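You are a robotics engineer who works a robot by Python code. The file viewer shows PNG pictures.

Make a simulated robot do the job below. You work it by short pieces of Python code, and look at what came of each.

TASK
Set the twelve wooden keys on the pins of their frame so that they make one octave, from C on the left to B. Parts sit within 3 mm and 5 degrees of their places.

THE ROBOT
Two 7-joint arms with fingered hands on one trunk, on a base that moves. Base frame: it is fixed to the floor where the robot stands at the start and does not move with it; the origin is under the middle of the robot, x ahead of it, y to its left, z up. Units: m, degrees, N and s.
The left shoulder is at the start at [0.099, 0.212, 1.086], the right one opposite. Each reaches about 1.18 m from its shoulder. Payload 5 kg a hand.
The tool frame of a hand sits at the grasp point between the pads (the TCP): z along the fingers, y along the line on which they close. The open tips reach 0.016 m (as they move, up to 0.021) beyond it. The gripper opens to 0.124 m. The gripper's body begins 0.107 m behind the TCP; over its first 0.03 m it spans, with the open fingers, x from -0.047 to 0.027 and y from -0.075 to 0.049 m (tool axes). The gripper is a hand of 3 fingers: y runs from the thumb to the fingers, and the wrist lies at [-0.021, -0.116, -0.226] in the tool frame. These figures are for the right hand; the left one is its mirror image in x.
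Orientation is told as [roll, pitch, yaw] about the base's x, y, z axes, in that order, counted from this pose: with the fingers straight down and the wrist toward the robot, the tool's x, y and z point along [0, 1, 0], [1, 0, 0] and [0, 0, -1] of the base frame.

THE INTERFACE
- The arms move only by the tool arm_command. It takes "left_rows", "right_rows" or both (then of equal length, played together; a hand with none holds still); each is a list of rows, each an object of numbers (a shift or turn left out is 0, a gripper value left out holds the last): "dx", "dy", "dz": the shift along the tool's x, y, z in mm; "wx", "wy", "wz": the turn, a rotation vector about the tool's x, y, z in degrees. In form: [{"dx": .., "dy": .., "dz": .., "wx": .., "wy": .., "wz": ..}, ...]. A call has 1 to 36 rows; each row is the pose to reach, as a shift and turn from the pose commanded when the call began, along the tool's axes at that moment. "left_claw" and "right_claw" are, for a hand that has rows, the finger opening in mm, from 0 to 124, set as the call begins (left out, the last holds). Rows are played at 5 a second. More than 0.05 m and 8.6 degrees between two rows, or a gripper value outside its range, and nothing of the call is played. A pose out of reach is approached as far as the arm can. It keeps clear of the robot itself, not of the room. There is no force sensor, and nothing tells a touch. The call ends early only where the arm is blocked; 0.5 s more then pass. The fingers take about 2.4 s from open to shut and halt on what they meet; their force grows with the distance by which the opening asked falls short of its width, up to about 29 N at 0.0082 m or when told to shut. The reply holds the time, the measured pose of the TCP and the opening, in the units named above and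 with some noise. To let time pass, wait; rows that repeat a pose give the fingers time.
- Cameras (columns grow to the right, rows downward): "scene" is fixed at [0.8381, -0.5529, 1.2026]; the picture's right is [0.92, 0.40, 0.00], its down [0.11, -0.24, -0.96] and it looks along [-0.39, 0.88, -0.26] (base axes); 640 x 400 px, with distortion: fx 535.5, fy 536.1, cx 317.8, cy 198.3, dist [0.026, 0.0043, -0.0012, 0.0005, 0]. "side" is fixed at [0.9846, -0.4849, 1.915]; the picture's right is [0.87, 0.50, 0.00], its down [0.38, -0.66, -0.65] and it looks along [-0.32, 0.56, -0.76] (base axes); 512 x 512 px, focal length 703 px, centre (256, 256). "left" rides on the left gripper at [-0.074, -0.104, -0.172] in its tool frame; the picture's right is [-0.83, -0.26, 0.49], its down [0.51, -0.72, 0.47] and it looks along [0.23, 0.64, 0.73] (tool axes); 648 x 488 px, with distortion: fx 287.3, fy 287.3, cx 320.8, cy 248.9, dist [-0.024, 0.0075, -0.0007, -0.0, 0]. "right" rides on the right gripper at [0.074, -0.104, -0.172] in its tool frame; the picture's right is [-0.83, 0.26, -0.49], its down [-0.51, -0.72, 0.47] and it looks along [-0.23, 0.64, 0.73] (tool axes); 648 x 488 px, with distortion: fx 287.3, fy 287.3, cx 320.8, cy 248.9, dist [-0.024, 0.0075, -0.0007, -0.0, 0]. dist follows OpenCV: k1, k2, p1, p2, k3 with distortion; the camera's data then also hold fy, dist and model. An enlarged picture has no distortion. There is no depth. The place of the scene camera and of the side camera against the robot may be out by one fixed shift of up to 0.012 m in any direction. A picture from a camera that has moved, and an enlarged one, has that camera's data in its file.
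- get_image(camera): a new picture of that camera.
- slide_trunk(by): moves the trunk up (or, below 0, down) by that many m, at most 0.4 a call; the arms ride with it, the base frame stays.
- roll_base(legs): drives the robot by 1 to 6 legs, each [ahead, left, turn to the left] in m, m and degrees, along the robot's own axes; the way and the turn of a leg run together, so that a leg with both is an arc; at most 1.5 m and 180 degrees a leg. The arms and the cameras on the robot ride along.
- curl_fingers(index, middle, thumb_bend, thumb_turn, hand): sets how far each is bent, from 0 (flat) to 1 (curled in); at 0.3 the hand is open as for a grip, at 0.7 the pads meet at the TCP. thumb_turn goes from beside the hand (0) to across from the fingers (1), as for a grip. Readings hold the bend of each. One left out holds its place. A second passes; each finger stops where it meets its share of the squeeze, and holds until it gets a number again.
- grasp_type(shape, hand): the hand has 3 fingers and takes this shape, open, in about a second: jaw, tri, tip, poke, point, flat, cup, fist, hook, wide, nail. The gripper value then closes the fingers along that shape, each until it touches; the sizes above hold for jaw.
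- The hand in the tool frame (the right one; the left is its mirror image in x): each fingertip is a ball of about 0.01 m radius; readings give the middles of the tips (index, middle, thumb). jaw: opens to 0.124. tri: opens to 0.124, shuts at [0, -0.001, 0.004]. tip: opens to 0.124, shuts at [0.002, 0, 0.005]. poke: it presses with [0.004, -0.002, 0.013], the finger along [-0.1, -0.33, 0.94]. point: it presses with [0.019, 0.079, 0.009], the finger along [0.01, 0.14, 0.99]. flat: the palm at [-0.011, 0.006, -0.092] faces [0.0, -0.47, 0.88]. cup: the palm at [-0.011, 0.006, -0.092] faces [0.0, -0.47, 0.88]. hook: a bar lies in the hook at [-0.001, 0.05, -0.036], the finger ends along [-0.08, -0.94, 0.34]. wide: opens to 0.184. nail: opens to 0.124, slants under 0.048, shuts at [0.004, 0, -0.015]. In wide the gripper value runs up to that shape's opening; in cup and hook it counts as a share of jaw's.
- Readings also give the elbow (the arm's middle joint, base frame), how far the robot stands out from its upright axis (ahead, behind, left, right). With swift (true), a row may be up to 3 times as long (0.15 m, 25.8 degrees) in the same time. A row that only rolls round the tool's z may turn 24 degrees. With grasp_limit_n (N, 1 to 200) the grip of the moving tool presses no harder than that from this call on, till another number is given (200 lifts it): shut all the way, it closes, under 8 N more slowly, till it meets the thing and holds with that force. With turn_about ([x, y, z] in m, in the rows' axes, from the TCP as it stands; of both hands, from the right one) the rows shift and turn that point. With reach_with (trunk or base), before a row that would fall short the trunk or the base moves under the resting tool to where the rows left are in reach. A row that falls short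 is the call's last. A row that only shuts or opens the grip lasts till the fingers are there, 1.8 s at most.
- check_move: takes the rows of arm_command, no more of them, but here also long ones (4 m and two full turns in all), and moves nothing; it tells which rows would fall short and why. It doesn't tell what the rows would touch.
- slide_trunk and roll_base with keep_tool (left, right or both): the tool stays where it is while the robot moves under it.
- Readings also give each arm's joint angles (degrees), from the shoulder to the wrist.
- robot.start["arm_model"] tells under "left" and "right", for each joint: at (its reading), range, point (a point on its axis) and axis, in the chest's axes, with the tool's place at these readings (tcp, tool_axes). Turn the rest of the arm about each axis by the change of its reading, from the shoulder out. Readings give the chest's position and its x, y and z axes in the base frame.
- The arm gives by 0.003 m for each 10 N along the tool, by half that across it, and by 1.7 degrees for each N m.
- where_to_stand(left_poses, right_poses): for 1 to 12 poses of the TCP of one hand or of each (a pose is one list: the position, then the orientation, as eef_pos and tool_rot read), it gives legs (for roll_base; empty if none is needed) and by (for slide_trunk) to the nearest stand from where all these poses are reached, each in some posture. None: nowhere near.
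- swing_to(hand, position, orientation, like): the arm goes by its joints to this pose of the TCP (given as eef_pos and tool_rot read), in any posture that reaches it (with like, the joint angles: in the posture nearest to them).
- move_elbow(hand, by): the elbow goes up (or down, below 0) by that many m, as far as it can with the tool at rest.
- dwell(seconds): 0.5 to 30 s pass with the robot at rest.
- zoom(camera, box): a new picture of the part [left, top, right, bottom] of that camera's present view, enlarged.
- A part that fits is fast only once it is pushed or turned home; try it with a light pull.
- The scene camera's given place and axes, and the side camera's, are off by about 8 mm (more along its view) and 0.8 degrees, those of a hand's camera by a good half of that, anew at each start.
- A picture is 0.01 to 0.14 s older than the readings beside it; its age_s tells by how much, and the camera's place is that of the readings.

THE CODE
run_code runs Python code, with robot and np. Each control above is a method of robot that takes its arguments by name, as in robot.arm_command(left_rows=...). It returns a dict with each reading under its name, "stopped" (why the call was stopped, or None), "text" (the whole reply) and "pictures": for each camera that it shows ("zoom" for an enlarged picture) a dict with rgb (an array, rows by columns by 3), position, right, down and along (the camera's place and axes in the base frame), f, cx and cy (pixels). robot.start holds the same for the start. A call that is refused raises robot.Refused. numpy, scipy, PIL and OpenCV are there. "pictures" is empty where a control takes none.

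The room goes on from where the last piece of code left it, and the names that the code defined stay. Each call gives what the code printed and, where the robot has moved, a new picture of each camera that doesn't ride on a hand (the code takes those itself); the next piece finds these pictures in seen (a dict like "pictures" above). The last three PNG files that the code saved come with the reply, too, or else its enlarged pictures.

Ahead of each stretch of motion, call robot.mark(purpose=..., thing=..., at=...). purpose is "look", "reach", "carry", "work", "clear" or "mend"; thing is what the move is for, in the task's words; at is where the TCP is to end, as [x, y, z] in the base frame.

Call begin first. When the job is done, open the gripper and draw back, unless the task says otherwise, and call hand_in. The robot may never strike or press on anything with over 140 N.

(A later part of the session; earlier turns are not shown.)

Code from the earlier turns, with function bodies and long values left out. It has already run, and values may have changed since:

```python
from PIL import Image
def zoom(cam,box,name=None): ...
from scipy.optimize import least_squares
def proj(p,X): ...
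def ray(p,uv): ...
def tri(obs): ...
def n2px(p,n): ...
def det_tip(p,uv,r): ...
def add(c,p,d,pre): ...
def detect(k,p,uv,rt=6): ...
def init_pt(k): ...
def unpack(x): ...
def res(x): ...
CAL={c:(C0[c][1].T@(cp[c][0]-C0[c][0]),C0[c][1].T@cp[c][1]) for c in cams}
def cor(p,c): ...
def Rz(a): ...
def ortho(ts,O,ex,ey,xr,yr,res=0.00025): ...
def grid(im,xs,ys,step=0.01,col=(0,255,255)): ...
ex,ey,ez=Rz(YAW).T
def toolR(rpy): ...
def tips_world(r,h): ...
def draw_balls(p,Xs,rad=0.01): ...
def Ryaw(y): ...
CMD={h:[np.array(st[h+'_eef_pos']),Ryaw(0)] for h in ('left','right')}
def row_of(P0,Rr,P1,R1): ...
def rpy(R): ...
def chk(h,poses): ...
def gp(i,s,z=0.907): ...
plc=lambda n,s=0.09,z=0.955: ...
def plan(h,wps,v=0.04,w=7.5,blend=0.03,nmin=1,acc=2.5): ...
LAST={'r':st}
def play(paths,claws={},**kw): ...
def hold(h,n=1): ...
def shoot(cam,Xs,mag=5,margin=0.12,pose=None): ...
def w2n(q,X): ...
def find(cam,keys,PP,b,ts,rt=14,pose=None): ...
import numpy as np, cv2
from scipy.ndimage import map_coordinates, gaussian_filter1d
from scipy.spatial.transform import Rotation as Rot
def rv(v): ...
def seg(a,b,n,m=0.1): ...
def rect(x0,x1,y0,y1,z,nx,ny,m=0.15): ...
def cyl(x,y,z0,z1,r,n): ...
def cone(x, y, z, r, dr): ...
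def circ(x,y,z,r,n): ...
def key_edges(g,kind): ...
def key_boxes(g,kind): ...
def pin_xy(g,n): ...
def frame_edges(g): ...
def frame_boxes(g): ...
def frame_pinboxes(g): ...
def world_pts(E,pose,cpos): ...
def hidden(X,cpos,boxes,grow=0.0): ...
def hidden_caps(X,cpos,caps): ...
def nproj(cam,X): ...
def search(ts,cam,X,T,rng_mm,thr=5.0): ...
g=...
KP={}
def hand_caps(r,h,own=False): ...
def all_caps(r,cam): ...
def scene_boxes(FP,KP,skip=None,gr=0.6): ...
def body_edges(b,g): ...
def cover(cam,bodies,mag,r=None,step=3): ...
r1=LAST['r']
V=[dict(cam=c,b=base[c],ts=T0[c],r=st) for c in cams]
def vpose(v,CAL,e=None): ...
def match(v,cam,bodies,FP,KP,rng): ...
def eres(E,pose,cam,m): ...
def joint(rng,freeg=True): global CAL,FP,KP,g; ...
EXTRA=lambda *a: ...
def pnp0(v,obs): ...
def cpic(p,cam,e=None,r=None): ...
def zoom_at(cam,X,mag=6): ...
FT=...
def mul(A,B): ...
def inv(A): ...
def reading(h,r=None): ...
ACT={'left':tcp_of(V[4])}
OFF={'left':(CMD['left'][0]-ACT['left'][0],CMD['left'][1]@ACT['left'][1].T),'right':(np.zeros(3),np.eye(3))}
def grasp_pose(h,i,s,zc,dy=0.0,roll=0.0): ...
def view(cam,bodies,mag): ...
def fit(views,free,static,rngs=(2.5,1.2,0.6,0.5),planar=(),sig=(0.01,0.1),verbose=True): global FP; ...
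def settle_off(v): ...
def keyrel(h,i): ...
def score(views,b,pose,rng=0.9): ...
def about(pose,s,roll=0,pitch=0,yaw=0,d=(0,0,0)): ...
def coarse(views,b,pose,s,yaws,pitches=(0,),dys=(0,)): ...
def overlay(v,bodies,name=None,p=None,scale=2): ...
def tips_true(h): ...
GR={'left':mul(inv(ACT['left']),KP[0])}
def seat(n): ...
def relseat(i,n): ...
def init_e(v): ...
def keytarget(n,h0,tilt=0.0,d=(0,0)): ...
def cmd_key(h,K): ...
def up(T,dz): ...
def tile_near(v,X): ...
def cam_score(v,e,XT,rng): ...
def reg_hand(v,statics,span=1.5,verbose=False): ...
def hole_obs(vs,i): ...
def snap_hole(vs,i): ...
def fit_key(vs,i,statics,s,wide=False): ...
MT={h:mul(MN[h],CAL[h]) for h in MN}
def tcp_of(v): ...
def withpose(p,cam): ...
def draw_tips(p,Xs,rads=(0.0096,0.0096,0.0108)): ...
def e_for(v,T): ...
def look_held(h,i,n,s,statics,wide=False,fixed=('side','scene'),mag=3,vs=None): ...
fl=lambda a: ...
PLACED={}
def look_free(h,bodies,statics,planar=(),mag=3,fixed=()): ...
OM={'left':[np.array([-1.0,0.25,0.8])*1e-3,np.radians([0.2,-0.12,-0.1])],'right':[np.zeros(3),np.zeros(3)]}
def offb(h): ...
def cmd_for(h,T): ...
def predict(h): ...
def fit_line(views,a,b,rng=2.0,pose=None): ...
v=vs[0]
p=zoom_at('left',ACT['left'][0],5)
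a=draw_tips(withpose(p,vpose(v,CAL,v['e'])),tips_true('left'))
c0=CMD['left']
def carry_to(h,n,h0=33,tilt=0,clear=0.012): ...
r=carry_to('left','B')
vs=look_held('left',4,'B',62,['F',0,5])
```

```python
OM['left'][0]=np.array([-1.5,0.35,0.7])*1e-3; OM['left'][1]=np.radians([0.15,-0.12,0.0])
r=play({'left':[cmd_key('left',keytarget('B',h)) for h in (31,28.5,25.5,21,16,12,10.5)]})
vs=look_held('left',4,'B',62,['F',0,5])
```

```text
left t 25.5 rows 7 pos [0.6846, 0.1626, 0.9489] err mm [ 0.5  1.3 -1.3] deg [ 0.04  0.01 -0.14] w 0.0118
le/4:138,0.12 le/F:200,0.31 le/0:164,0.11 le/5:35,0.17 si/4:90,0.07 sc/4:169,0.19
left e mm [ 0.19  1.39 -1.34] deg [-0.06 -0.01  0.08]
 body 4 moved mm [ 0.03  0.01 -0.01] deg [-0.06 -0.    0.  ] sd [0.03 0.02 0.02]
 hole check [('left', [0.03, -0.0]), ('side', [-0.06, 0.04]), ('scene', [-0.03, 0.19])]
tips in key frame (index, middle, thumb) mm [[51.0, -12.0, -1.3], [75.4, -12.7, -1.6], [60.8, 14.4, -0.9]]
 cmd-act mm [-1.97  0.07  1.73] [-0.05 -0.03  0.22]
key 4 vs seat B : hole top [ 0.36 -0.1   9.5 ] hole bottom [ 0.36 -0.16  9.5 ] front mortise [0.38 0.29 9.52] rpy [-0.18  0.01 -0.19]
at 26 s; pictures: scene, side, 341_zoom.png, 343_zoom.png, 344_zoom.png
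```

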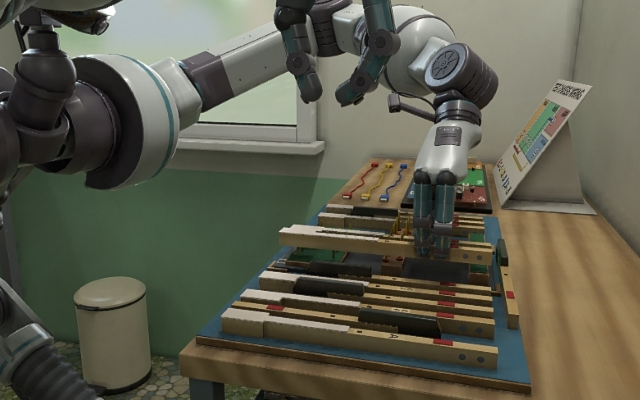

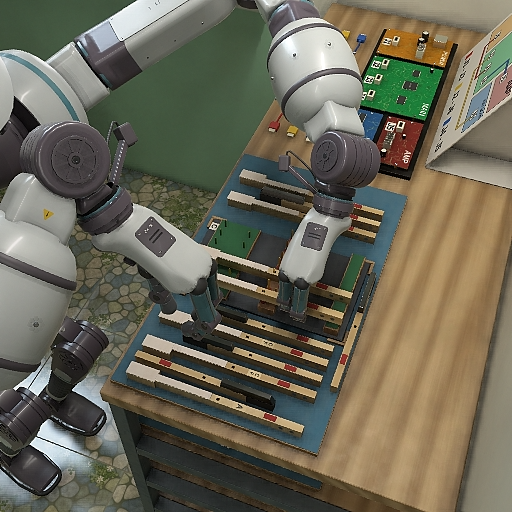

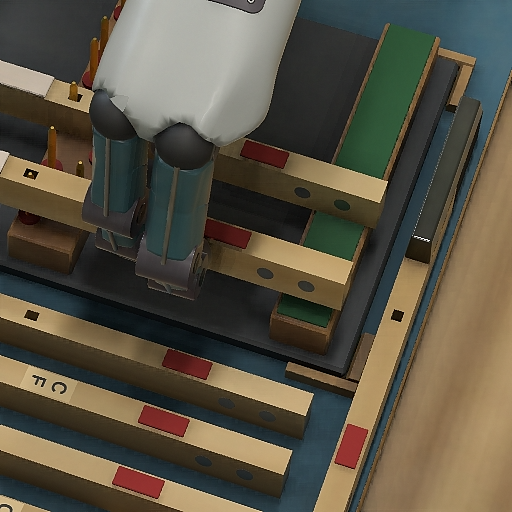

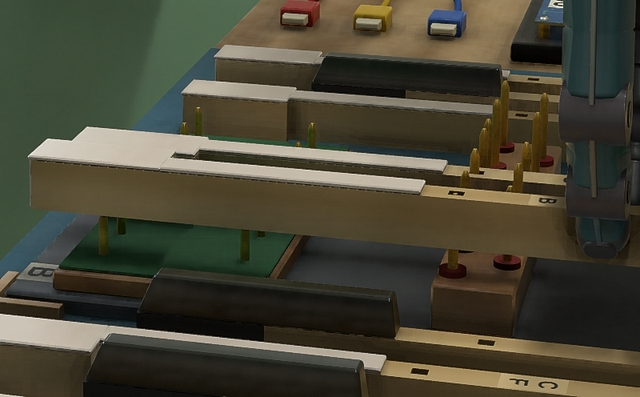

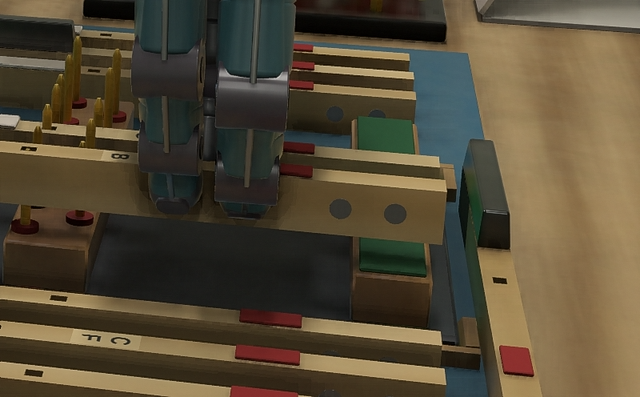

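```python
r=play({'left':[cmd_key('left',keytarget('B',h)) for h in (8,5.5,3.2,1.5)]})
vs=look_held('left',4,'B',62,['F',0,5])
hb,fb,e=relseat(4,'B')
if hb[2]<3.5 and fb[2]<4:
    robot.mark(purpose='clear',thing='B key',at=fl(ACT['left'][0]+[0,0,0.03]))
    r=play({'left':hold('left',1)},{'left':20}); PLACED[4]='B'; KP[4]=(KP[4][0]-[0,0,hb[2]*1e-3],KP[4][1])
```

```text
left t 26.6 rows 4 pos [0.6842, 0.1594, 0.9404] err mm [ 0.3 -2.3 -1.4] deg [-0.25  0.14  0.07] w 0.0115
le/4:140,0.10 le/F:197,0.35 le/0:161,0.12 le/5:33,0.14 si/4:82,0.10 sc/4:170,0.20
left e mm [ 0.41 -0.11 -0.11] deg [0.08 0.11 0.09]
 body 4 moved mm [0.27 0.01 0.  ] deg [-0.05 -0.    0.02] sd [0.03 0.02 0.02]
 hole check [('left', [-0.29, 0.49]), ('side', [-0.03, 0.03]), ('scene', [-0.28, 3.26])]
tips in key frame (index, middle, thumb) mm [[52.6, -12.4, -1.2], [75.8, -12.7, -1.9], [60.4, 14.3, -1.0]]
 cmd-act mm [-1.05  0.38  1.18] [ 0.2  -0.15 -0.04]
key 4 vs seat B : hole top [-0.38 -0.05  0.81] hole bottom [-0.11 -0.01  0.81] front mortise [-0.11 -0.38 -1.11] rpy [ 0.12 -0.83  0.16]
key 4 vs seat B : hole top [-0.38 -0.05  0.81] hole bottom [-0.11 -0.01  0.81] front mortise [-0.11 -0.38 -1.11] rpy [ 0.12 -0.83  0.16]
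left t 28.0 rows 1 pos [0.6843, 0.1593, 0.9409] err mm [ 0.4 -2.4 -0.9] deg [-0.25  0.14  0.27] w 0.0209
at 28 s; pictures: scene, side, 356_zoom.png, 358_zoom.png, 359_zoom.png
```

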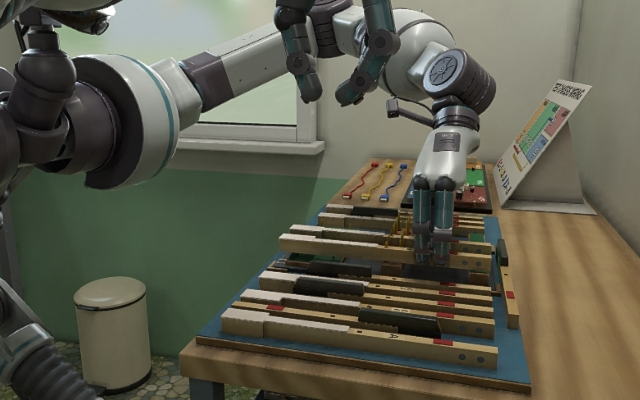

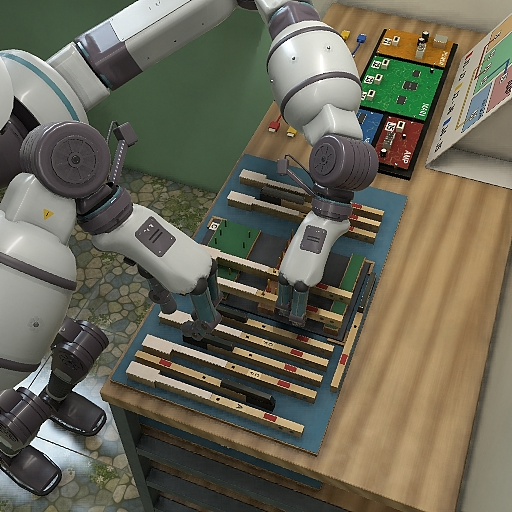

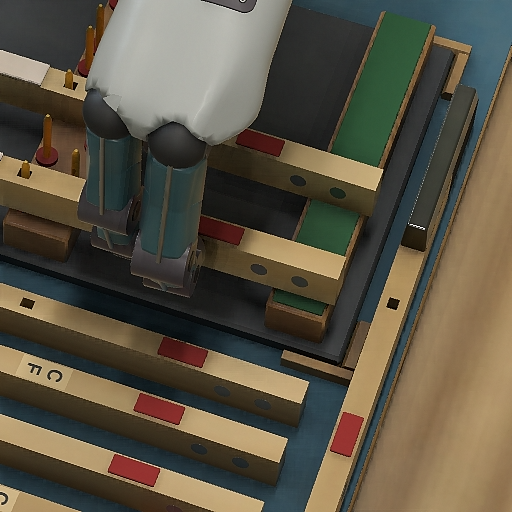

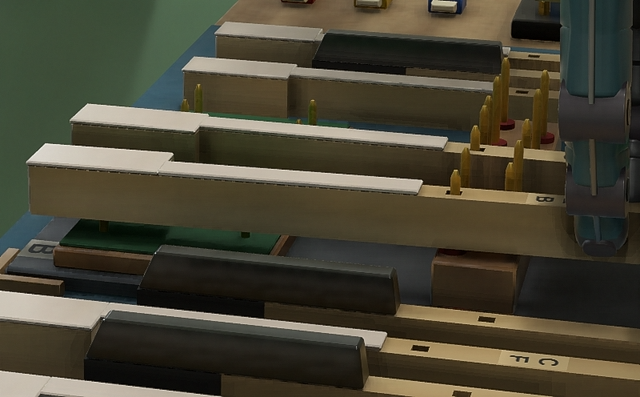

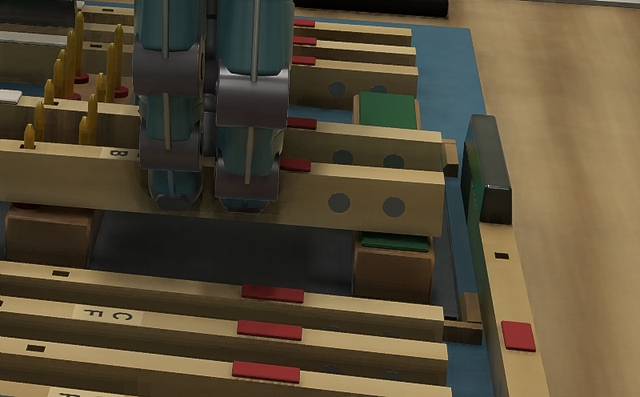

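```python
OFF['right']=(np.array([-0.8,-0.5,-0.8])*1e-3,np.eye(3)); OM['right'][0]=OFF['right'][0].copy()
TL=grasp_pose('left',2,-55,11.3,dy=-0.5,roll=-2.4); Tp=cmd_for('left',up(TL,0.022)); c0=CMD['left']; zt=0.978
pL=plan('left',[(np.r_[c0[0][:2],zt],c0[1]),(np.r_[Tp[0][:2],zt],Tp[1]),Tp],blend=[0.018,0.02])
TR=grasp_pose('right',10,107,-3.2,dy=0.2,roll=-2.4); Tq=cmd_for('right',up(TR,0.03))
pR=plan('right',[up(Tq,0.03),Tq],blend=[0.03])
print(len(pL),len(pR),chk('left',pL)[:80],chk('right',pR)[:80])
robot.mark(purpose='reach',thing='A key and black key',at=fl(TR[0]))
r=play({'left':pL,'right':pR})
KP[4]=seat('B')
vl=look_free('left',[2,4,0],['F',3,1,2],planar=(2,),fixed=('side','scene')); relseat(4,'B'); relseat(0,'G'); keyrel('left',2)
vr=look_free('right',[10,9],['F',8,7,6,5,10],planar=(10,9)); keyrel('right',10)
overlay(vr[0],[10,9,8,'F'],'z1.png');
```

```text
11 17 every row is in reach
left fingertips at the last pose, as now bent (base frame) every row is in reach
right fingertips at the last pose, as now bent (base frame
left t 31.9 rows 17 pos [0.5517, 0.3979, 0.9483] err mm [ 3.2 -1.7  0. ] deg [ 0.12  0.18 -0.06] w 0.0202
right t 31.9 rows 17 pos [0.7619, -0.0296, 0.9385] err mm [ 0.2  1.7 -1.5] deg [0.05 0.31 0.25] w 0.0207
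le/2:83,0.07 le/4:96,0.26 le/0:86,0.29 le/F:116,0.13 le/3:90,0.18 le/1:202,0.10 si/2:113,0.09 si/4:200,0.08 si/0:199,0.07
left e mm [ 1.84  0.98 -0.18] deg [ 0.08  0.13 -0.05]
 body 2 moved mm [-0.09  0.03  0.  ] deg [ 0.   -0.    0.01] sd [0.04 0.02 0.  ]
 body 4 moved mm [-0.09  0.05  0.03] deg [-0.21 -0.03  0.16] sd [0.05 0.06 0.08]
 body 0 moved mm [-0.01  0.07 -0.01] deg [-0.31 -0.07  0.  ] sd [0.05 0.06 0.08]
 cmd-act mm [-3.19  1.94  0.27] [-0.09 -0.21  0.01]
key 4 vs seat B : hole top [-0.08  0.06  0.03] hole bottom [-0.08 -0.01  0.03] front mortise [-0.09 -0.37  0.02] rpy [-0.21  0.    0.16]
key 0 vs seat G : hole top [ 0.94 -0.31  0.16] hole bottom [ 0.95 -0.4   0.16] front mortise [0.94 0.73 0.08] rpy [-0.28 -0.04 -0.49]
tips in key frame (index, middle, thumb) mm [[-60.2, -21.4, 34.0], [-37.3, -21.2, 35.1], [-52.1, 18.4, 33.4]]
ri/10:148,0.06 ri/9:122,0.09 ri/F:203,0.31 ri/8:159,0.13 ri/7:90,0.12 ri/6:133,0.15 ri/5:69,0.17
right e mm [ 1.08 -1.65  0.13] deg [-0.09  0.16  0.02]
 body 10 moved mm [ 0.01 -0.01 -0.  ] deg [ 0.   -0.    0.01] sd [0.05 0.02 0.  ]
 body 9 moved mm [-0.02  0.01  0.  ] deg [-0.  0. -0.] sd [0.05 0.02 0.  ]
 cmd-act mm [-1.51  0.51 -0.73] [ 0.   -0.28 -0.19]
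tips in key frame (index, middle, thumb) mm [[98.9, 17.9, 26.9], [122.1, 19.4, 27.4], [107.1, -21.6, 26.9]]
at 32 s; pictures: scene, side, z1.png
```

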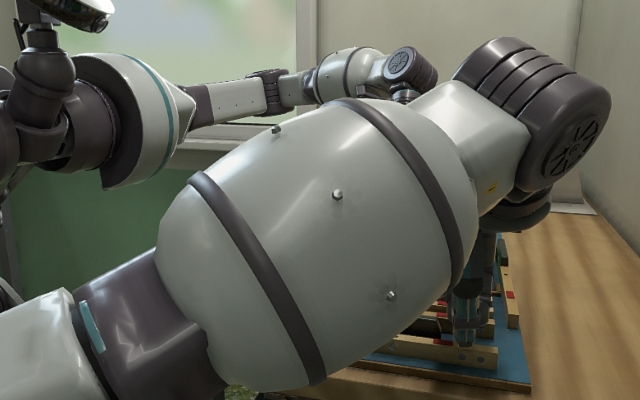

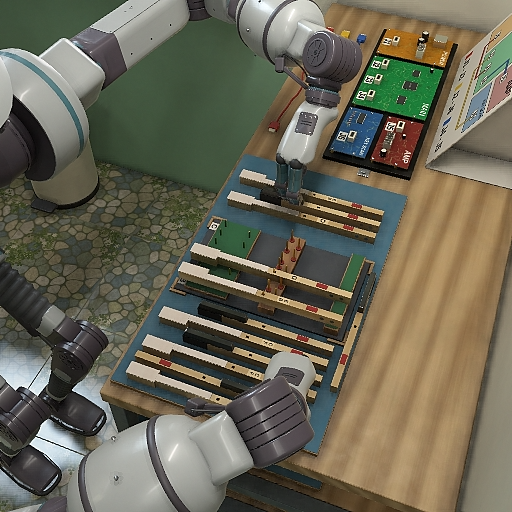

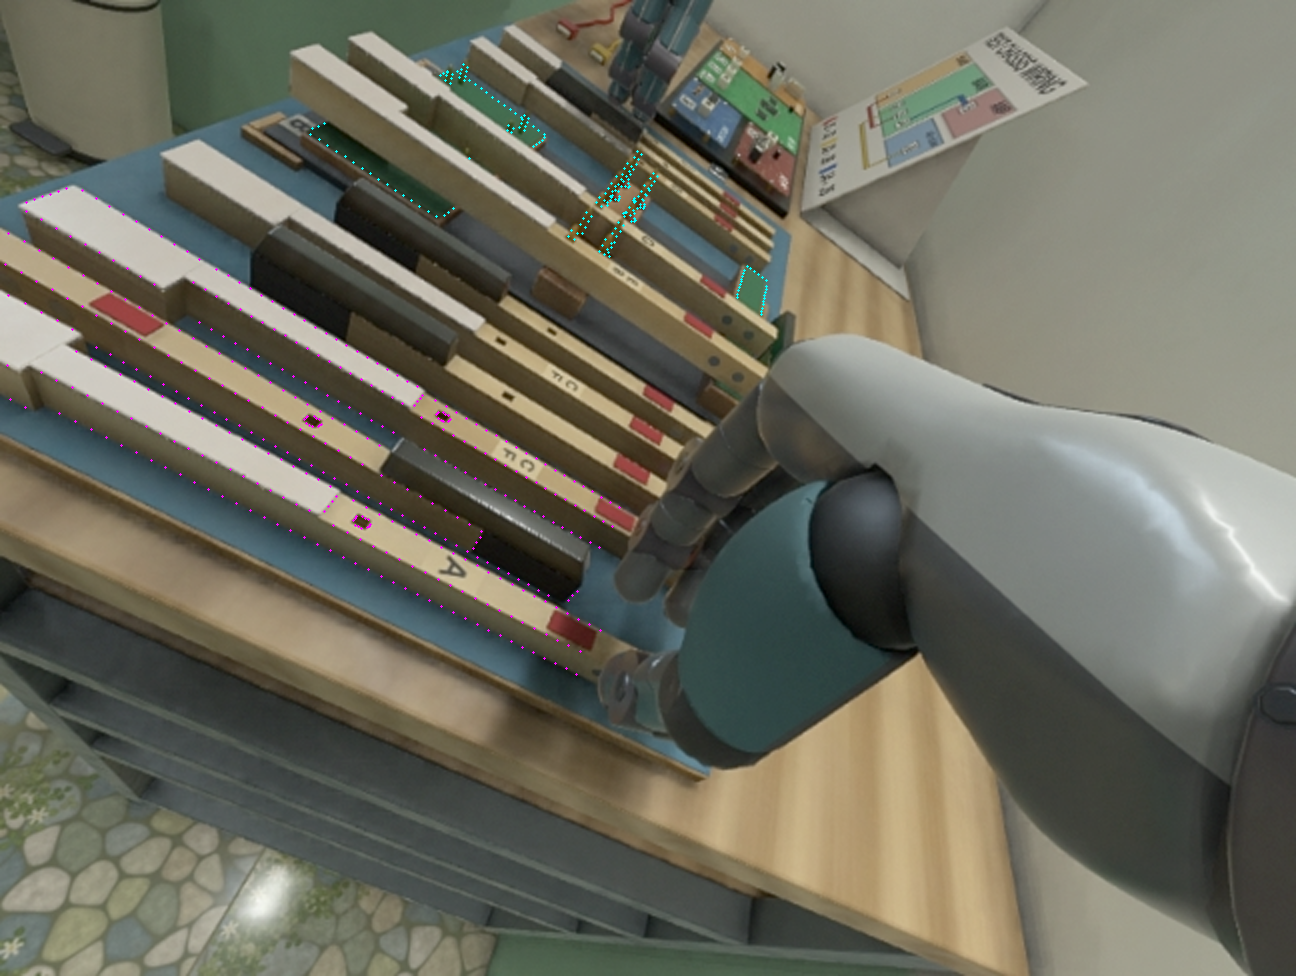

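```python
print(r['right_elbow'],r['right_joint angles'],r['left_joint angles'])
p=zoom_at('scene',ACT['right'][0],6); a=draw_tips(cor(p,'scene'),tips_true('right'))
p=zoom_at('right',ACT['right'][0],5); b=draw_tips(withpose(p,vpose(vr[0],CAL,vr[0]['e'])),tips_true('right'))
Image.fromarray(np.hstack([a,b[:397]])).save('z1.png')
```

```text
[0.5099, -0.437, 0.9866] [109.8, 31.5, -56.0, 88.2, 103.2, -86.7, -44.2] [7.4, 92.9, 37.3, 114.7, 128.2, -74.1, -57.2]
at 32 s; pictures: z1.png
```

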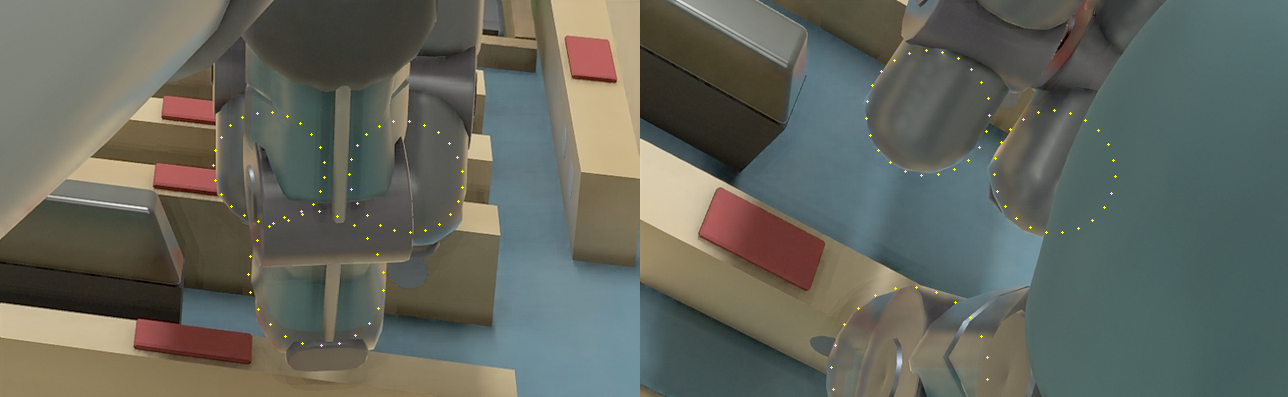

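```python
def circle_fit(p,c,r,a0,a1,rng=9):
    im=np.sqrt(p['rgb'].astype(np.float32)+6)*16; c=np.array(c,float)
    for it in range(3):
        pts_=[]
        for a in np.radians(np.linspace(a0,a1,25)):
            d=np.array([np.cos(a),np.sin(a)]); s=np.arange(-rng,rng+.1,0.5); Q=(c+(r+s)[:,None]*d).astype(np.float32)
            pr=cv2.remap(im,Q[None,:,0],Q[None,:,1],cv2.INTER_LINEAR)[0]; gr=np.linalg.norm(gaussian_filter1d(pr,2,axis=0,order=1),axis=1)
            pts_.append(Q[gr.argmax()])
        pts_=np.array(pts_); s=least_squares(lambda x:np.r_[np.linalg.norm(pts_-x[:2],axis=1)-x[2],(x[2]-r)*0.3],np.r_[c,r],loss='cauchy',f_scale=1); c=s.x[:2]; r=s.x[2]; rng=5
    return c,r
A=tcp_of(V[3]); sc_,si_=cor(FT[0][2],'scene'),cor(FT[2][2],'side')
for nm,(c1,r1_,a),(c2,r2_,b),j in [('thumb',((203,197),56,(-10,100)),((167,202),50,(0,160)),2),('middle',((373,213),52,(120,230)),((286,339),46,(100,250)),1)]:
    u1,q1=circle_fit(sc_,c1,r1_,*a); u2,q2=circle_fit(si_,c2,r2_,*b); X,e=tri([(sc_,u1),(si_,u2)])
    print(nm,u1,u2,'r mm',q1/sc_['f']*((X-sc_['position'])@sc_['along'])*1e3,q2/si_['f']*((X-si_['position'])@si_['along'])*1e3,'miss',np.round(e,4),'tool',((X-A[0])@A[1]*1e3).round(1),'reading',r1['right_fingertips'][j])
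p=cor(zoom_at('scene',ACT['right'][0],6),'scene'); u,q=circle_fit(p,(410,188),56,-10,85); print(u,q,proj(p,tips_true('right')))
o,d=ray(p,u); X=tips_true('right')[1]; print('middle off (tool) mm',(((o+d*((X-o)@d))-X)@ACT['right'][1]*1e3).round(1))
```

```text
thumb [204.0281 198.1215] [165.6874 201.9386] r mm 10.414811185965442 11.106263382410102 miss [0.0002 0.0002] tool [ -0.  -20.2   6.4] reading [0.0005, -0.0209, 0.0034]
middle [375.0822 215.4861] [287.3172 338.1375] r mm 9.70909222788097 10.169325135095477 miss [0.0003 0.0003] tool [-15.8  21.1   7.7] reading [-0.0147, 0.0201, 0.0046]
[416.865  196.8663] 48.81064979832915 [[268.5854 167.0408]
 [405.3221 176.3339]
 [315.2635 277.6194]]
middle off (tool) mm [-2.1 -1.7  2.8]
at 32 s; pictures: 394_zoom.png
```

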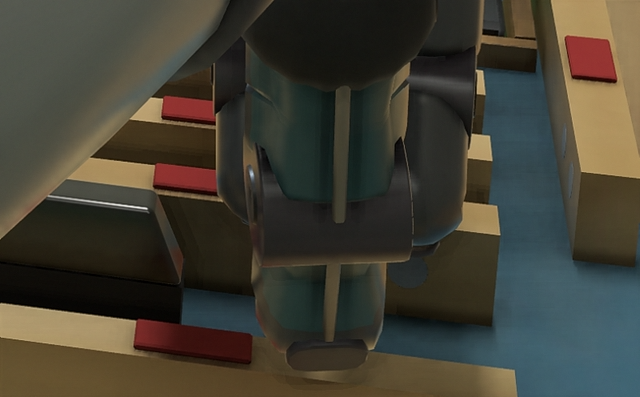

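```python
MT['right']=(MT['right'][0]-np.array([-0.85,1.1,2.6])*1e-3,MT['right'][1])
settle_off(vr[0]); print(OFF['right'][0]*1e3); keyrel('right',10)
OM['right']=[OFF['right'][0].copy(),np.radians([0,-0.15,-0.1])]
OM['left'][0]=np.array([-2.0,0.6,0.8])*1e-3
TL=grasp_pose('left',2,-55,11.0,dy=-0.3,roll=-2.4); TR=grasp_pose('right',10,107,-3.0,dy=0.2,roll=-2.4)
robot.mark(purpose='reach',thing='A key and black key',at=fl(TR[0]))
r=play({'left':[cmd_for('left',up(TL,d*1e-3)) for d in (21,16,10,5,1.5,0)],'right':[cmd_for('right',up(TR,d*1e-3)) for d in (24,18,11,5,1.5,0)]},{'left':13,'right':17})
print(r['left_fingertips'],r['right_fingertips'])
vl=look_free('left',[2,3,1],['F',3,1,0],planar=(2,3,1),fixed=('side',)); keyrel('left',2)
vr=look_free('right',[10,9],['F',8,7,6,5,10],planar=(10,9)); keyrel('right',10)
Image.fromarray(np.hstack([zoom_at('left',TL[0],4)['rgb'],zoom_at('side',TL[0],6)['rgb'][:488]])).save('z1.png')
```

```text
[-2.147  -0.8191  1.8267]
tips in key frame (index, middle, thumb) mm [[99.7, 19.1, 24.3], [123.0, 20.6, 24.9], [107.9, -20.4, 24.4]]
left t 34.3 rows 6 pos [0.5486, 0.4013, 0.932] err mm [1.9 0.8 6.5] deg [ 0.81 -0.01  0.21] w 0.0108
right t 34.3 rows 6 pos [0.7609, -0.0298, 0.9127] err mm [ 0.5  1.8 -0.1] deg [ 0.24 -0.05  0.36] w 0.0161
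[[-0.0089, 0.0165, 0.0053], [0.0156, 0.0156, 0.0055], [-0.0007, -0.0295, 0.0054]] [[0.0079, 0.0188, 0.0043], [-0.0155, 0.0175, 0.0047], [0.0003, -0.0199, 0.003]]
le/2:17,0.23 le/3:58,0.14 le/1:170,0.12 le/F:117,0.11 le/0:89,0.39 si/2:11,0.68 si/3:202,0.08 si/1:121,0.06
left e mm [-0.54  1.84 -0.94] deg [-0.25 -0.01  0.06]
 body 2 moved mm [ 1.   -0.45 -0.  ] deg [-0.    0.   -0.46] sd [0.09 0.07 0.  ]
 body 3 moved mm [-0.05  0.03  0.  ] deg [ 0.   -0.    0.03] sd [0.04 0.02 0.  ]
 body 1 moved mm [0.01 0.03 0.  ] deg [-0. -0. -0.] sd [0.04 0.03 0.  ]
 cmd-act mm [-1.01 -1.39 -5.88] [-0.62  0.04 -0.07]
tips in key frame (index, middle, thumb) mm [[-66.1, -14.2, 17.0], [-41.6, -13.1, 16.9], [-58.3, 31.9, 15.5]]
ri/10:140,0.11 ri/9:118,0.12 ri/F:173,0.27 ri/8:136,0.14 ri/7:67,0.09 ri/6:130,0.20 ri/5:67,0.24
right e mm [1.41 0.32 1.82] deg [-0.07  0.05  0.01]
 body 10 moved mm [-0.    0.02  0.  ] deg [-0.   -0.    0.01] sd [0.05 0.02 0.  ]
 body 9 moved mm [-0.01  0.    0.  ] deg [-0.    0.    0.02] sd [0.05 0.02 0.  ]
 cmd-act mm [-2.68 -2.06  1.74] [-0.15  0.04 -0.29]
tips in key frame (index, middle, thumb) mm [[99.8, 20.3, -1.9], [123.2, 19.0, -2.3], [107.5, -18.4, -2.3]]
at 34 s; pictures: scene, side, z1.png
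```

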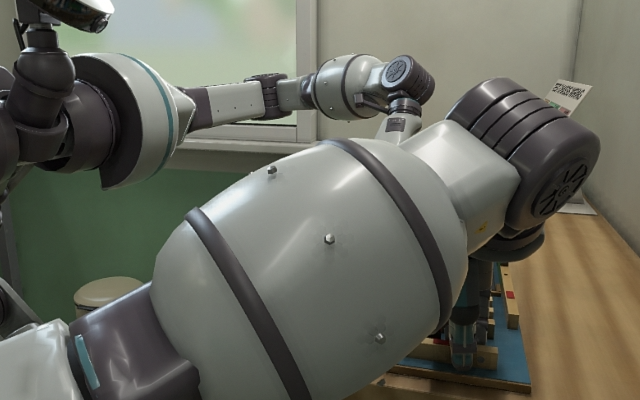

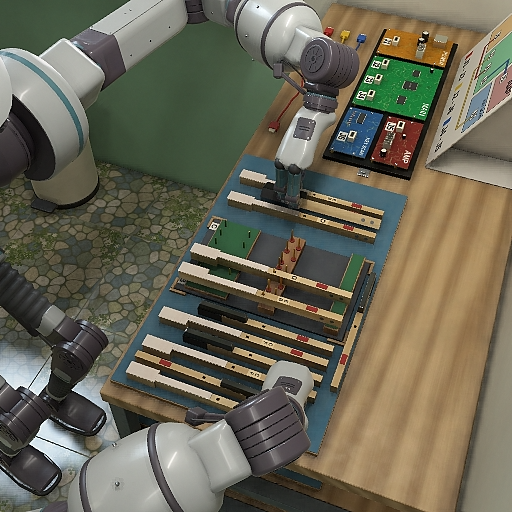

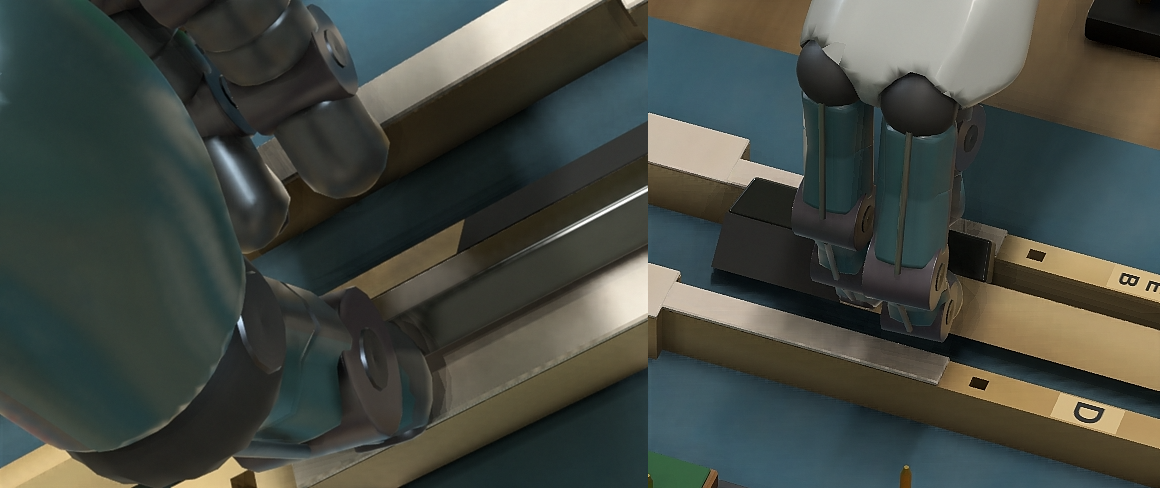

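```python
K2old=(np.r_[KP[2][0]],KP[2][1]); 
K2up=mul(KP[3],(np.array([18,31.35,0])*1e-3,np.eye(3)))
def tipped(K,ang,dy=0,yaw=0,dx=0):
    w=g['wk']/2*np.sign(ang); c=(np.array([0,w,-g['H']])*1e-3,np.eye(3))
    return mul(mul(mul(K,c),(np.array([dx,dy,0])*1e-3,Rot.from_euler('xz',[-ang,yaw],degrees=True).as_matrix())),inv(c))
KP[2]=tipped(K2up,45); v=vl[0]; vs=[v,view('side',[2],5)]
for q in vs: q.pop(('vis',2),None)
c=sorted([(score(vs,2,tipped(K2up,a,dy,yw),1.2),a,dy,yw) for a in range(30,70,4) for dy in (-6,-4,-2,0,2) for yw in (-2,-1,0,1,2)],reverse=True); print(c[:4])
KP[2]=tipped(K2up,*c[0][1:]); fit(vs,[2],['F',3,1,0],rngs=(2,1.5,1,0.6))
D=mul(inv(K2up),KP[2]); print((D[0]*1e3).round(1),Rot.from_matrix(D[1]).as_euler('xyz',degrees=True).round(1)); keyrel('left',2)
a=overlay(v,[2],None,zoom('left',[200,180,520,420]),scale=1); b=overlay(vs[1],[2],None,zoom('side',[245,140,395,290]),scale=1)
Image.fromarray(np.hstack([a,b[:488]])).save('z1.png')
Image.fromarray(zoom_at('right',KP[2][0]-0.05*ex,6)['rgb']).save('z2.png')
print(LAST['r']['left_bend'])
```

```text
[(np.float64(70.58870323181152), 46, -2, 0), (np.float64(69.13091247558594), 50, -2, 0), (np.float64(68.99574920654297), 42, 0, 0), (np.float64(66.42915904998779), 46, 0, 0)]
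le/2:71,0.13 le/F:116,0.11 le/3:71,0.16 le/1:160,0.10 le/0:89,0.43 si/2:108,0.31
left e mm [-0.53  1.84 -0.94] deg [-0.24 -0.    0.06]
 body 2 moved mm [-0.02  0.87  0.01] deg [ 0.49  0.1  -0.09] sd [0.05 0.03 0.03]
[ 0.1 14.2 -1.6] [-45.5   0.   -0.1]
tips in key frame (index, middle, thumb) mm [[-65.3, -33.2, -7.3], [-40.8, -32.5, -6.7], [-57.3, 0.1, 24.5]]
[0.66, 0.66, 0.69, 1.0]
at 34 s; pictures: z1.png, z2.png
```

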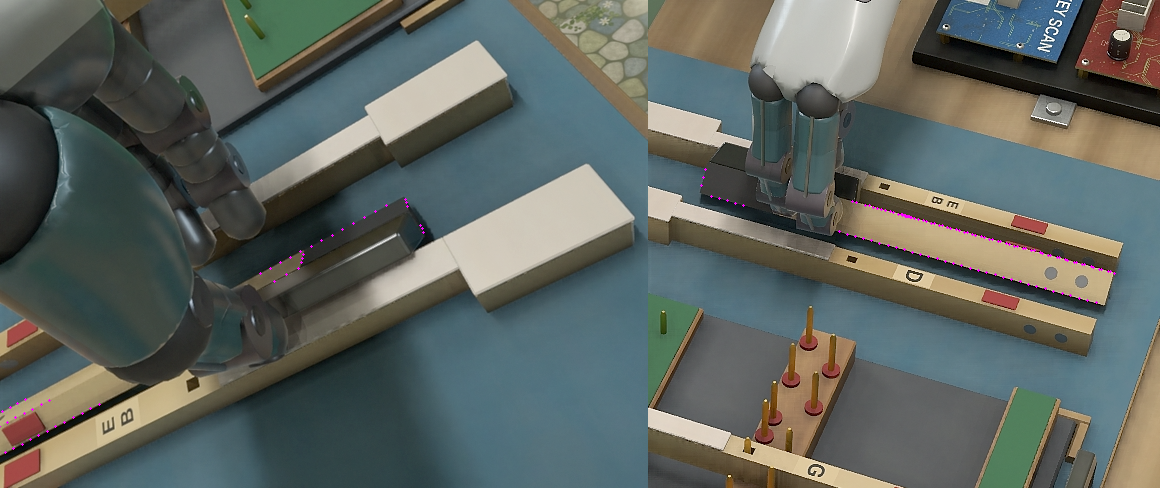

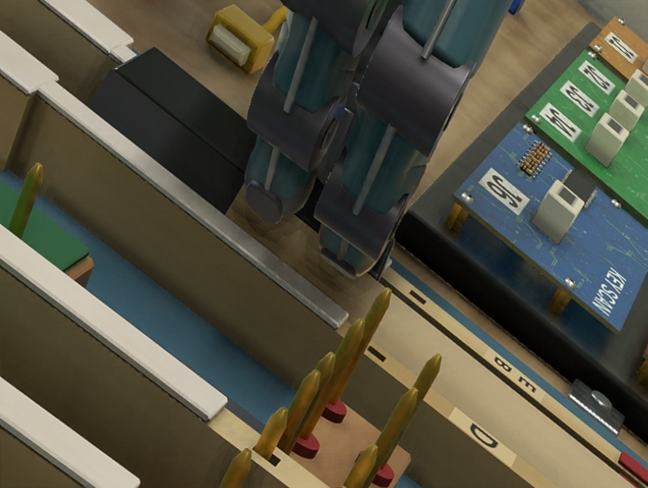

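```python
c0=CMD['left']; seq=[(0,1.5),(-0.5,3),(-1,4.5),(-2,6),(-3,7.5),(-4.5,9),(-6,10),(-7,10.5)]
robot.mark(purpose='mend',thing='tipped black key',at=fl(ACT['left'][0]+ey*-0.007+ez*0.006))
r=play({'left':[(c0[0]+ey*a*1e-3+ez*b*1e-3,c0[1]) for a,b in seq]})
print(r['left_fingertips'],r['left_bend'])
OFF['left']=(np.array([-1.5,0,-1.5])*1e-3,np.eye(3))
def refit_tipped(angs,dys=(-4,-2,0,2),yws=(-1,0,1)):
    vl=look_free('left',[3,1],['F',3,1,0],planar=(3,1)); KP[2]=tipped(K2up,np.median(angs)); vs=[vl[0],view('side',[2],5)]
    c=sorted([(score(vs,2,tipped(K2up,a+1e-3,dy,yw),1.2),a,dy,yw) for a in angs for dy in dys for yw in yws],reverse=True); print(c[:3])
    KP[2]=tipped(K2up,c[0][1]+1e-3,*c[0][2:]); fit(vs,[2],['F',3,1,0],rngs=(2,1.5,1,0.6))
    D=mul(inv(K2up),KP[2]); print((D[0]*1e3).round(1),Rot.from_matrix(D[1]).as_euler('xyz',degrees=True).round(1)); keyrel('left',2)
    print('tips in upright frame',((tips_true('left')-K2up[0])@K2up[1]*1e3).round(1).tolist())
    a=overlay(vs[0],[2],None,zoom('left',[200,180,520,420]),scale=1); b=overlay(vs[1],[2],None,zoom('side',[245,140,395,290]),scale=1)
    Image.fromarray(np.hstack([a,b[:488]])).save('z1.png')
refit_tipped(list(range(-4,52,4)))
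```

```text
left t 36.1 rows 8 pos [0.5483, 0.3921, 0.9349] err mm [ 0.5 -1.5 -1.1] deg [ 0.   -0.03  0.01] w 0.0126
[[-0.0089, 0.0165, 0.0053], [0.0156, 0.0156, 0.0055], [-0.0003, -0.017, 0.0044]] [0.66, 0.66, 0.66, 1.0]
le/3:69,0.19 le/1:181,0.12 le/F:112,0.30 le/0:85,0.21
left e mm [ 0.89 -0.69 -0.86] deg [0.24 0.15 0.08]
 body 3 moved mm [ 0.33 -1.39 -0.  ] deg [-0.   -0.   -0.08] sd [0.1 0.1 0. ]
 body 1 moved mm [ 0.37 -1.61  0.  ] deg [ 0.    0.   -0.07] sd [0.13 0.11 0.  ]
 cmd-act mm [-1.24  2.26  2.52] [-0.39 -0.11  0.07]
[(np.float64(68.6458138847351), -4, -4, 1), (np.float64(67.59936119079589), 0, -4, 0), (np.float64(57.82263053894043), -4, -4, 0)]
le/2:81,0.05 le/F:112,0.33 le/3:69,0.18 le/1:202,0.13 le/0:85,0.24 si/2:99,0.08
left e mm [ 0.92 -0.68 -0.86] deg [0.24 0.17 0.07]
 body 2 moved mm [0.55 0.76 1.02] deg [-0.14  0.01 -0.59] sd [0.05 0.03 0.04]
[ 0.6 -4.7  1.4] [3.9 0.  0.4]
tips in key frame (index, middle, thumb) mm [[-66.4, -18.4, 19.1], [-41.9, -17.7, 18.9], [-57.5, 15.0, 16.6]]
tips in upright frame [[-65.7, -24.8, 19.2], [-41.2, -23.9, 19.0], [-57.0, 8.8, 19.0]]
at 36 s; pictures: scene, side, z1.png
```

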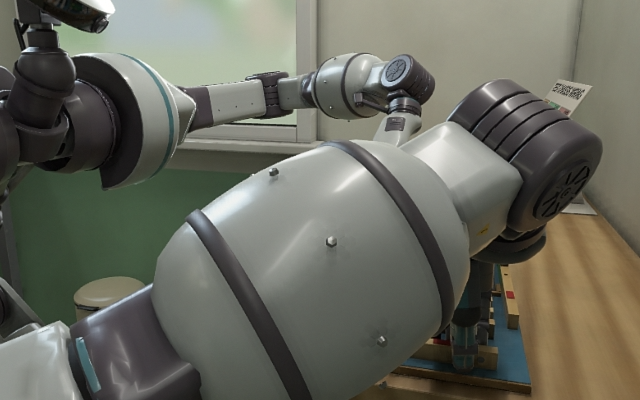

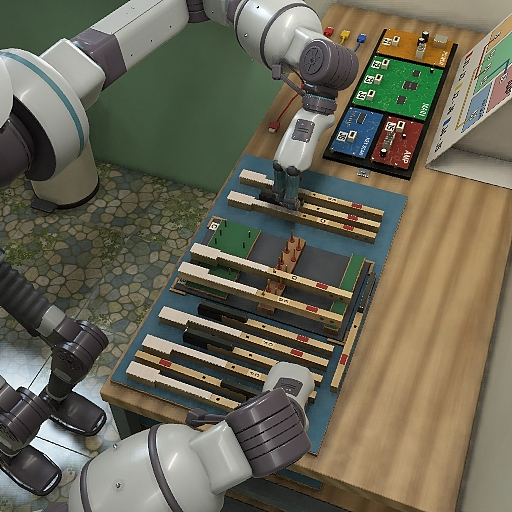

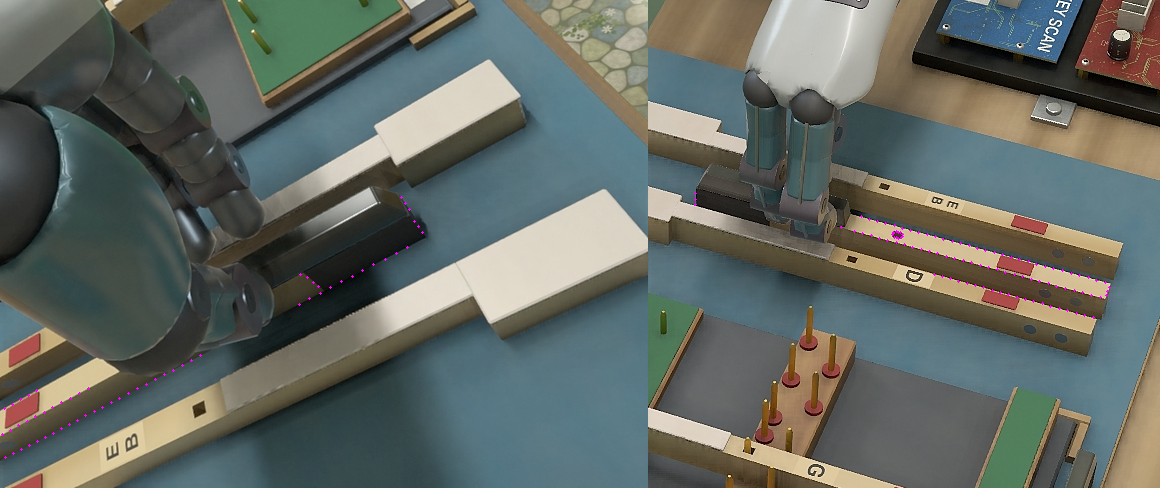

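```python
for i in (1,3): KP[i]=(KP[i][0]+np.array([-0.35,1.5,0])*1e-3,KP[i][1])
sv=view('side',[1,2,3],5); fit([sv],[1,3],[],rngs=(1.5,1,0.6,0.5),planar=(1,3))
OFF['left']=(np.array([-1.0,0.8,1.5])*1e-3,np.eye(3)); predict('left')
v=view('left',[1,2,3,'F',0],3); v['e']=e_for(v,ACT['left']); reg_hand(v,['F',3,1,0,4],verbose=True)
fit([v,sv],[2],['F',3,1,0,4],rngs=(2,1.5,1,0.6,0.5)); settle_off(v); print(OFF['left'][0]*1e3)
for i in (1,2,3):
    D=mul(inv(K2up),KP[i]); print(i,(D[0]*1e3).round(1),Rot.from_matrix(D[1]).as_euler('xyz',degrees=True).round(1))
print('tips in upright frame',((tips_true('left')-K2up[0])@K2up[1]*1e3).round(1).tolist()); keyrel('left',2)
p=zoom_at('left',ACT['left'][0],5); Image.fromarray(draw_tips(withpose(p,vpose(v,CAL,v['e'])),tips_true('left'))).resize((1296,976)).save('z1.png')
```

```text
si/1:151,0.08 si/3:193,0.07
 body 1 moved mm [ 0.08  0.01 -0.  ] deg [-0.   -0.    0.07] sd [0.05 0.03 0.  ]
 body 3 moved mm [ 0.09 -0.13 -0.  ] deg [ 0.   -0.    0.07] sd [0.05 0.02 0.  ]
(0, 0, -1) 403 415 [ 0.61  0.88 -0.66  1.1   2.7   2.32]
(-1, 0, -1) 330 415 [ 0.61  0.88 -0.66  1.1   2.7   2.32]
(1, 0, -1) 308 333 [ 2.27  1.11 -0.75  0.86  3.47  2.07]
le/2:88,0.11 le/F:111,0.09 le/3:74,0.18 le/1:202,0.10 le/0:83,0.39 le/4:65,0.37 si/2:79,0.04
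left e mm [ 0.62  0.88 -0.67] deg [0.06 0.16 0.13]
 body 2 moved mm [-0.22  0.91 -1.03] deg [0.05 0.02 0.06] sd [0.04 0.03 0.04]
[-0.9657  0.6864  2.324 ]
1 [-18.9  31.    0. ] [ 0.  0. -0.]
2 [ 0.5 -3.7  0.4] [3.9 0.  0.5]
3 [-17.9 -31.4  -0. ] [ 0. -0. -0.]
tips in upright frame [[-65.7, -23.2, 19.5], [-41.2, -22.3, 19.3], [-57.1, 10.3, 19.1]]
tips in key frame (index, middle, thumb) mm [[-66.4, -17.6, 20.3], [-41.9, -16.9, 20.1], [-57.5, 15.8, 17.7]]
at 36 s; pictures: z1.png
```

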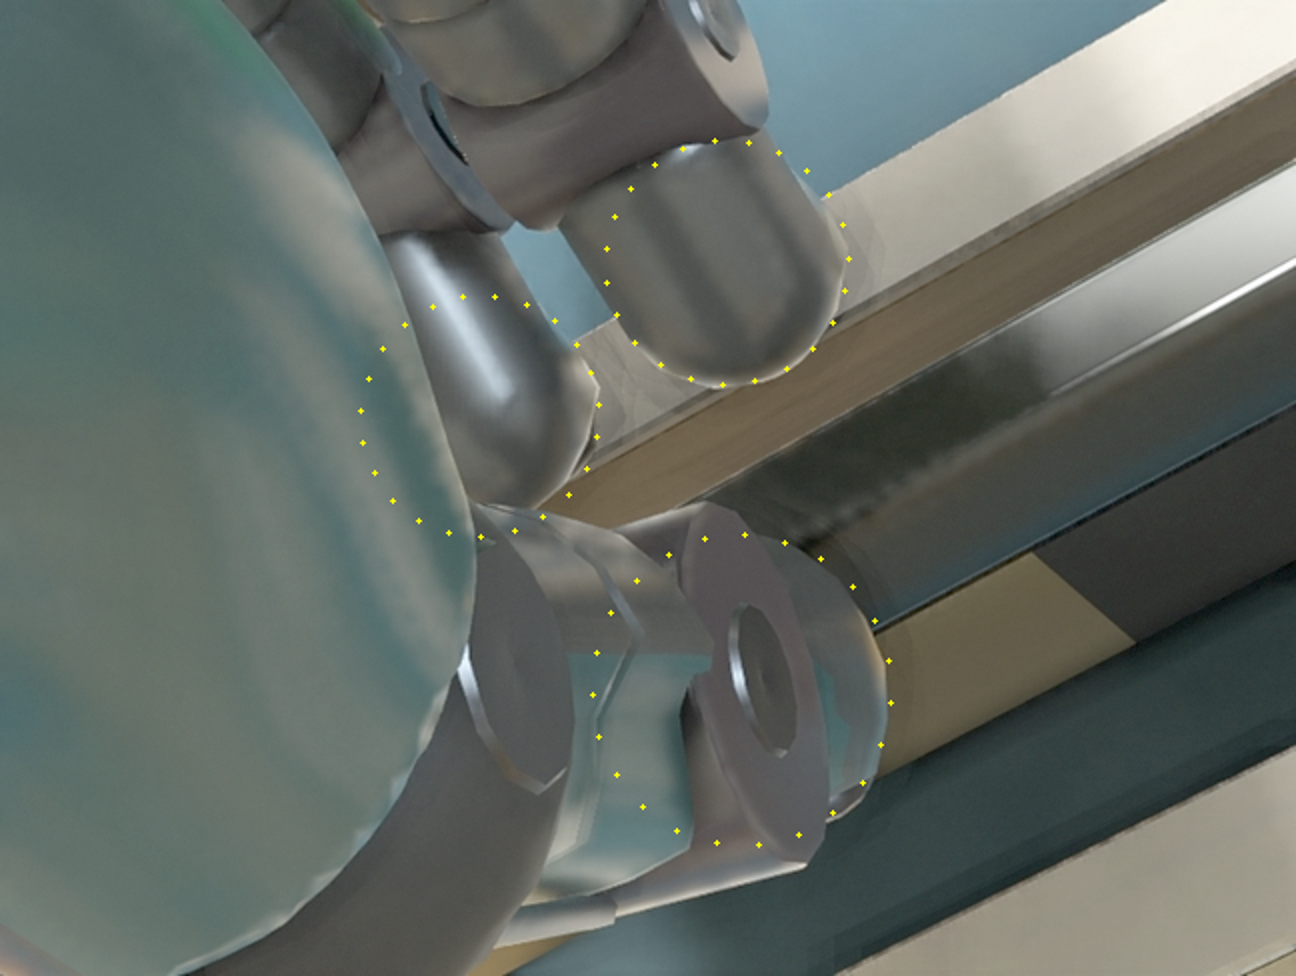

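```python
KP[2]=mul(K2up,(np.array([0.5,-2.4,0])*1e-3,Rz(0.5)))
OM['left'][0]=np.array([-1.3,0.7,1.3])*1e-3
TL=grasp_pose('left',2,-56,13.0,dy=0.9,roll=-2.4)
robot.mark(purpose='reach',thing='black key',at=fl(TL[0]))
r=play({'left':[cmd_for('left',(TL[0]+ey*a*1e-3+ez*d*1e-3,TL[1])) for a,d in ((-2,6.3),(0,6),(0,5))]},{'left':17})
def look_pick(h,i,statics,movers=(),fixed=('side',)):
    predict(h); v=view(h,list(dict.fromkeys([i]+list(statics))),3); v['e']=e_for(v,ACT[h]); reg_hand(v,statics)
    vs=[v]+[view(c,[i]+list(movers),5) for c in fixed]
    fit(vs,[i]+list(movers),[b for b in statics if b not in movers],rngs=(2,1.5,1,0.6,0.5),planar=movers); settle_off(v)
    print(' cmd-act mm',(OFF[h][0]*1e3).round(2),Rot.from_matrix(OFF[h][1]).as_rotvec(degrees=True).round(2),'key rpy',Rot.from_matrix(KP[i][1]).as_euler('xyz',degrees=True).round(2)); keyrel(h,i); return vs
vl=look_pick('left',2,['F',3,1,0,4]); print(r['left_fingertips'])
```

```text
left t 36.8 rows 3 pos [0.5498, 0.3988, 0.9345] err mm [1.5 0.5 0.6] deg [ 0.07 -0.08  0.01] w 0.0158
le/2:64,0.08 le/F:116,0.12 le/3:58,0.18 le/1:195,0.08 le/0:88,0.36 le/4:70,0.31 si/2:78,0.03
left e mm [-0.01  0.04 -0.07] deg [0.09 0.1  0.1 ]
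 body 2 moved mm [ 0.02 -0.08  0.03] deg [-0.01  0.04 -0.04] sd [0.04 0.03 0.04]
 cmd-act mm [-1.69  0.59  0.99] [-0.19 -0.04  0.02] key rpy [-0.    0.04  9.34]
tips in key frame (index, middle, thumb) mm [[-64.2, -17.2, 18.9], [-39.8, -17.5, 19.4], [-54.8, 19.8, 17.9]]
[[-0.0088, 0.0179, 0.0051], [0.0156, 0.0183, 0.0047], [0.0006, -0.0191, 0.0047]]
at 37 s; pictures: scene, side, 459_zoom.png, 461_zoom.png, 462_zoom.png
```

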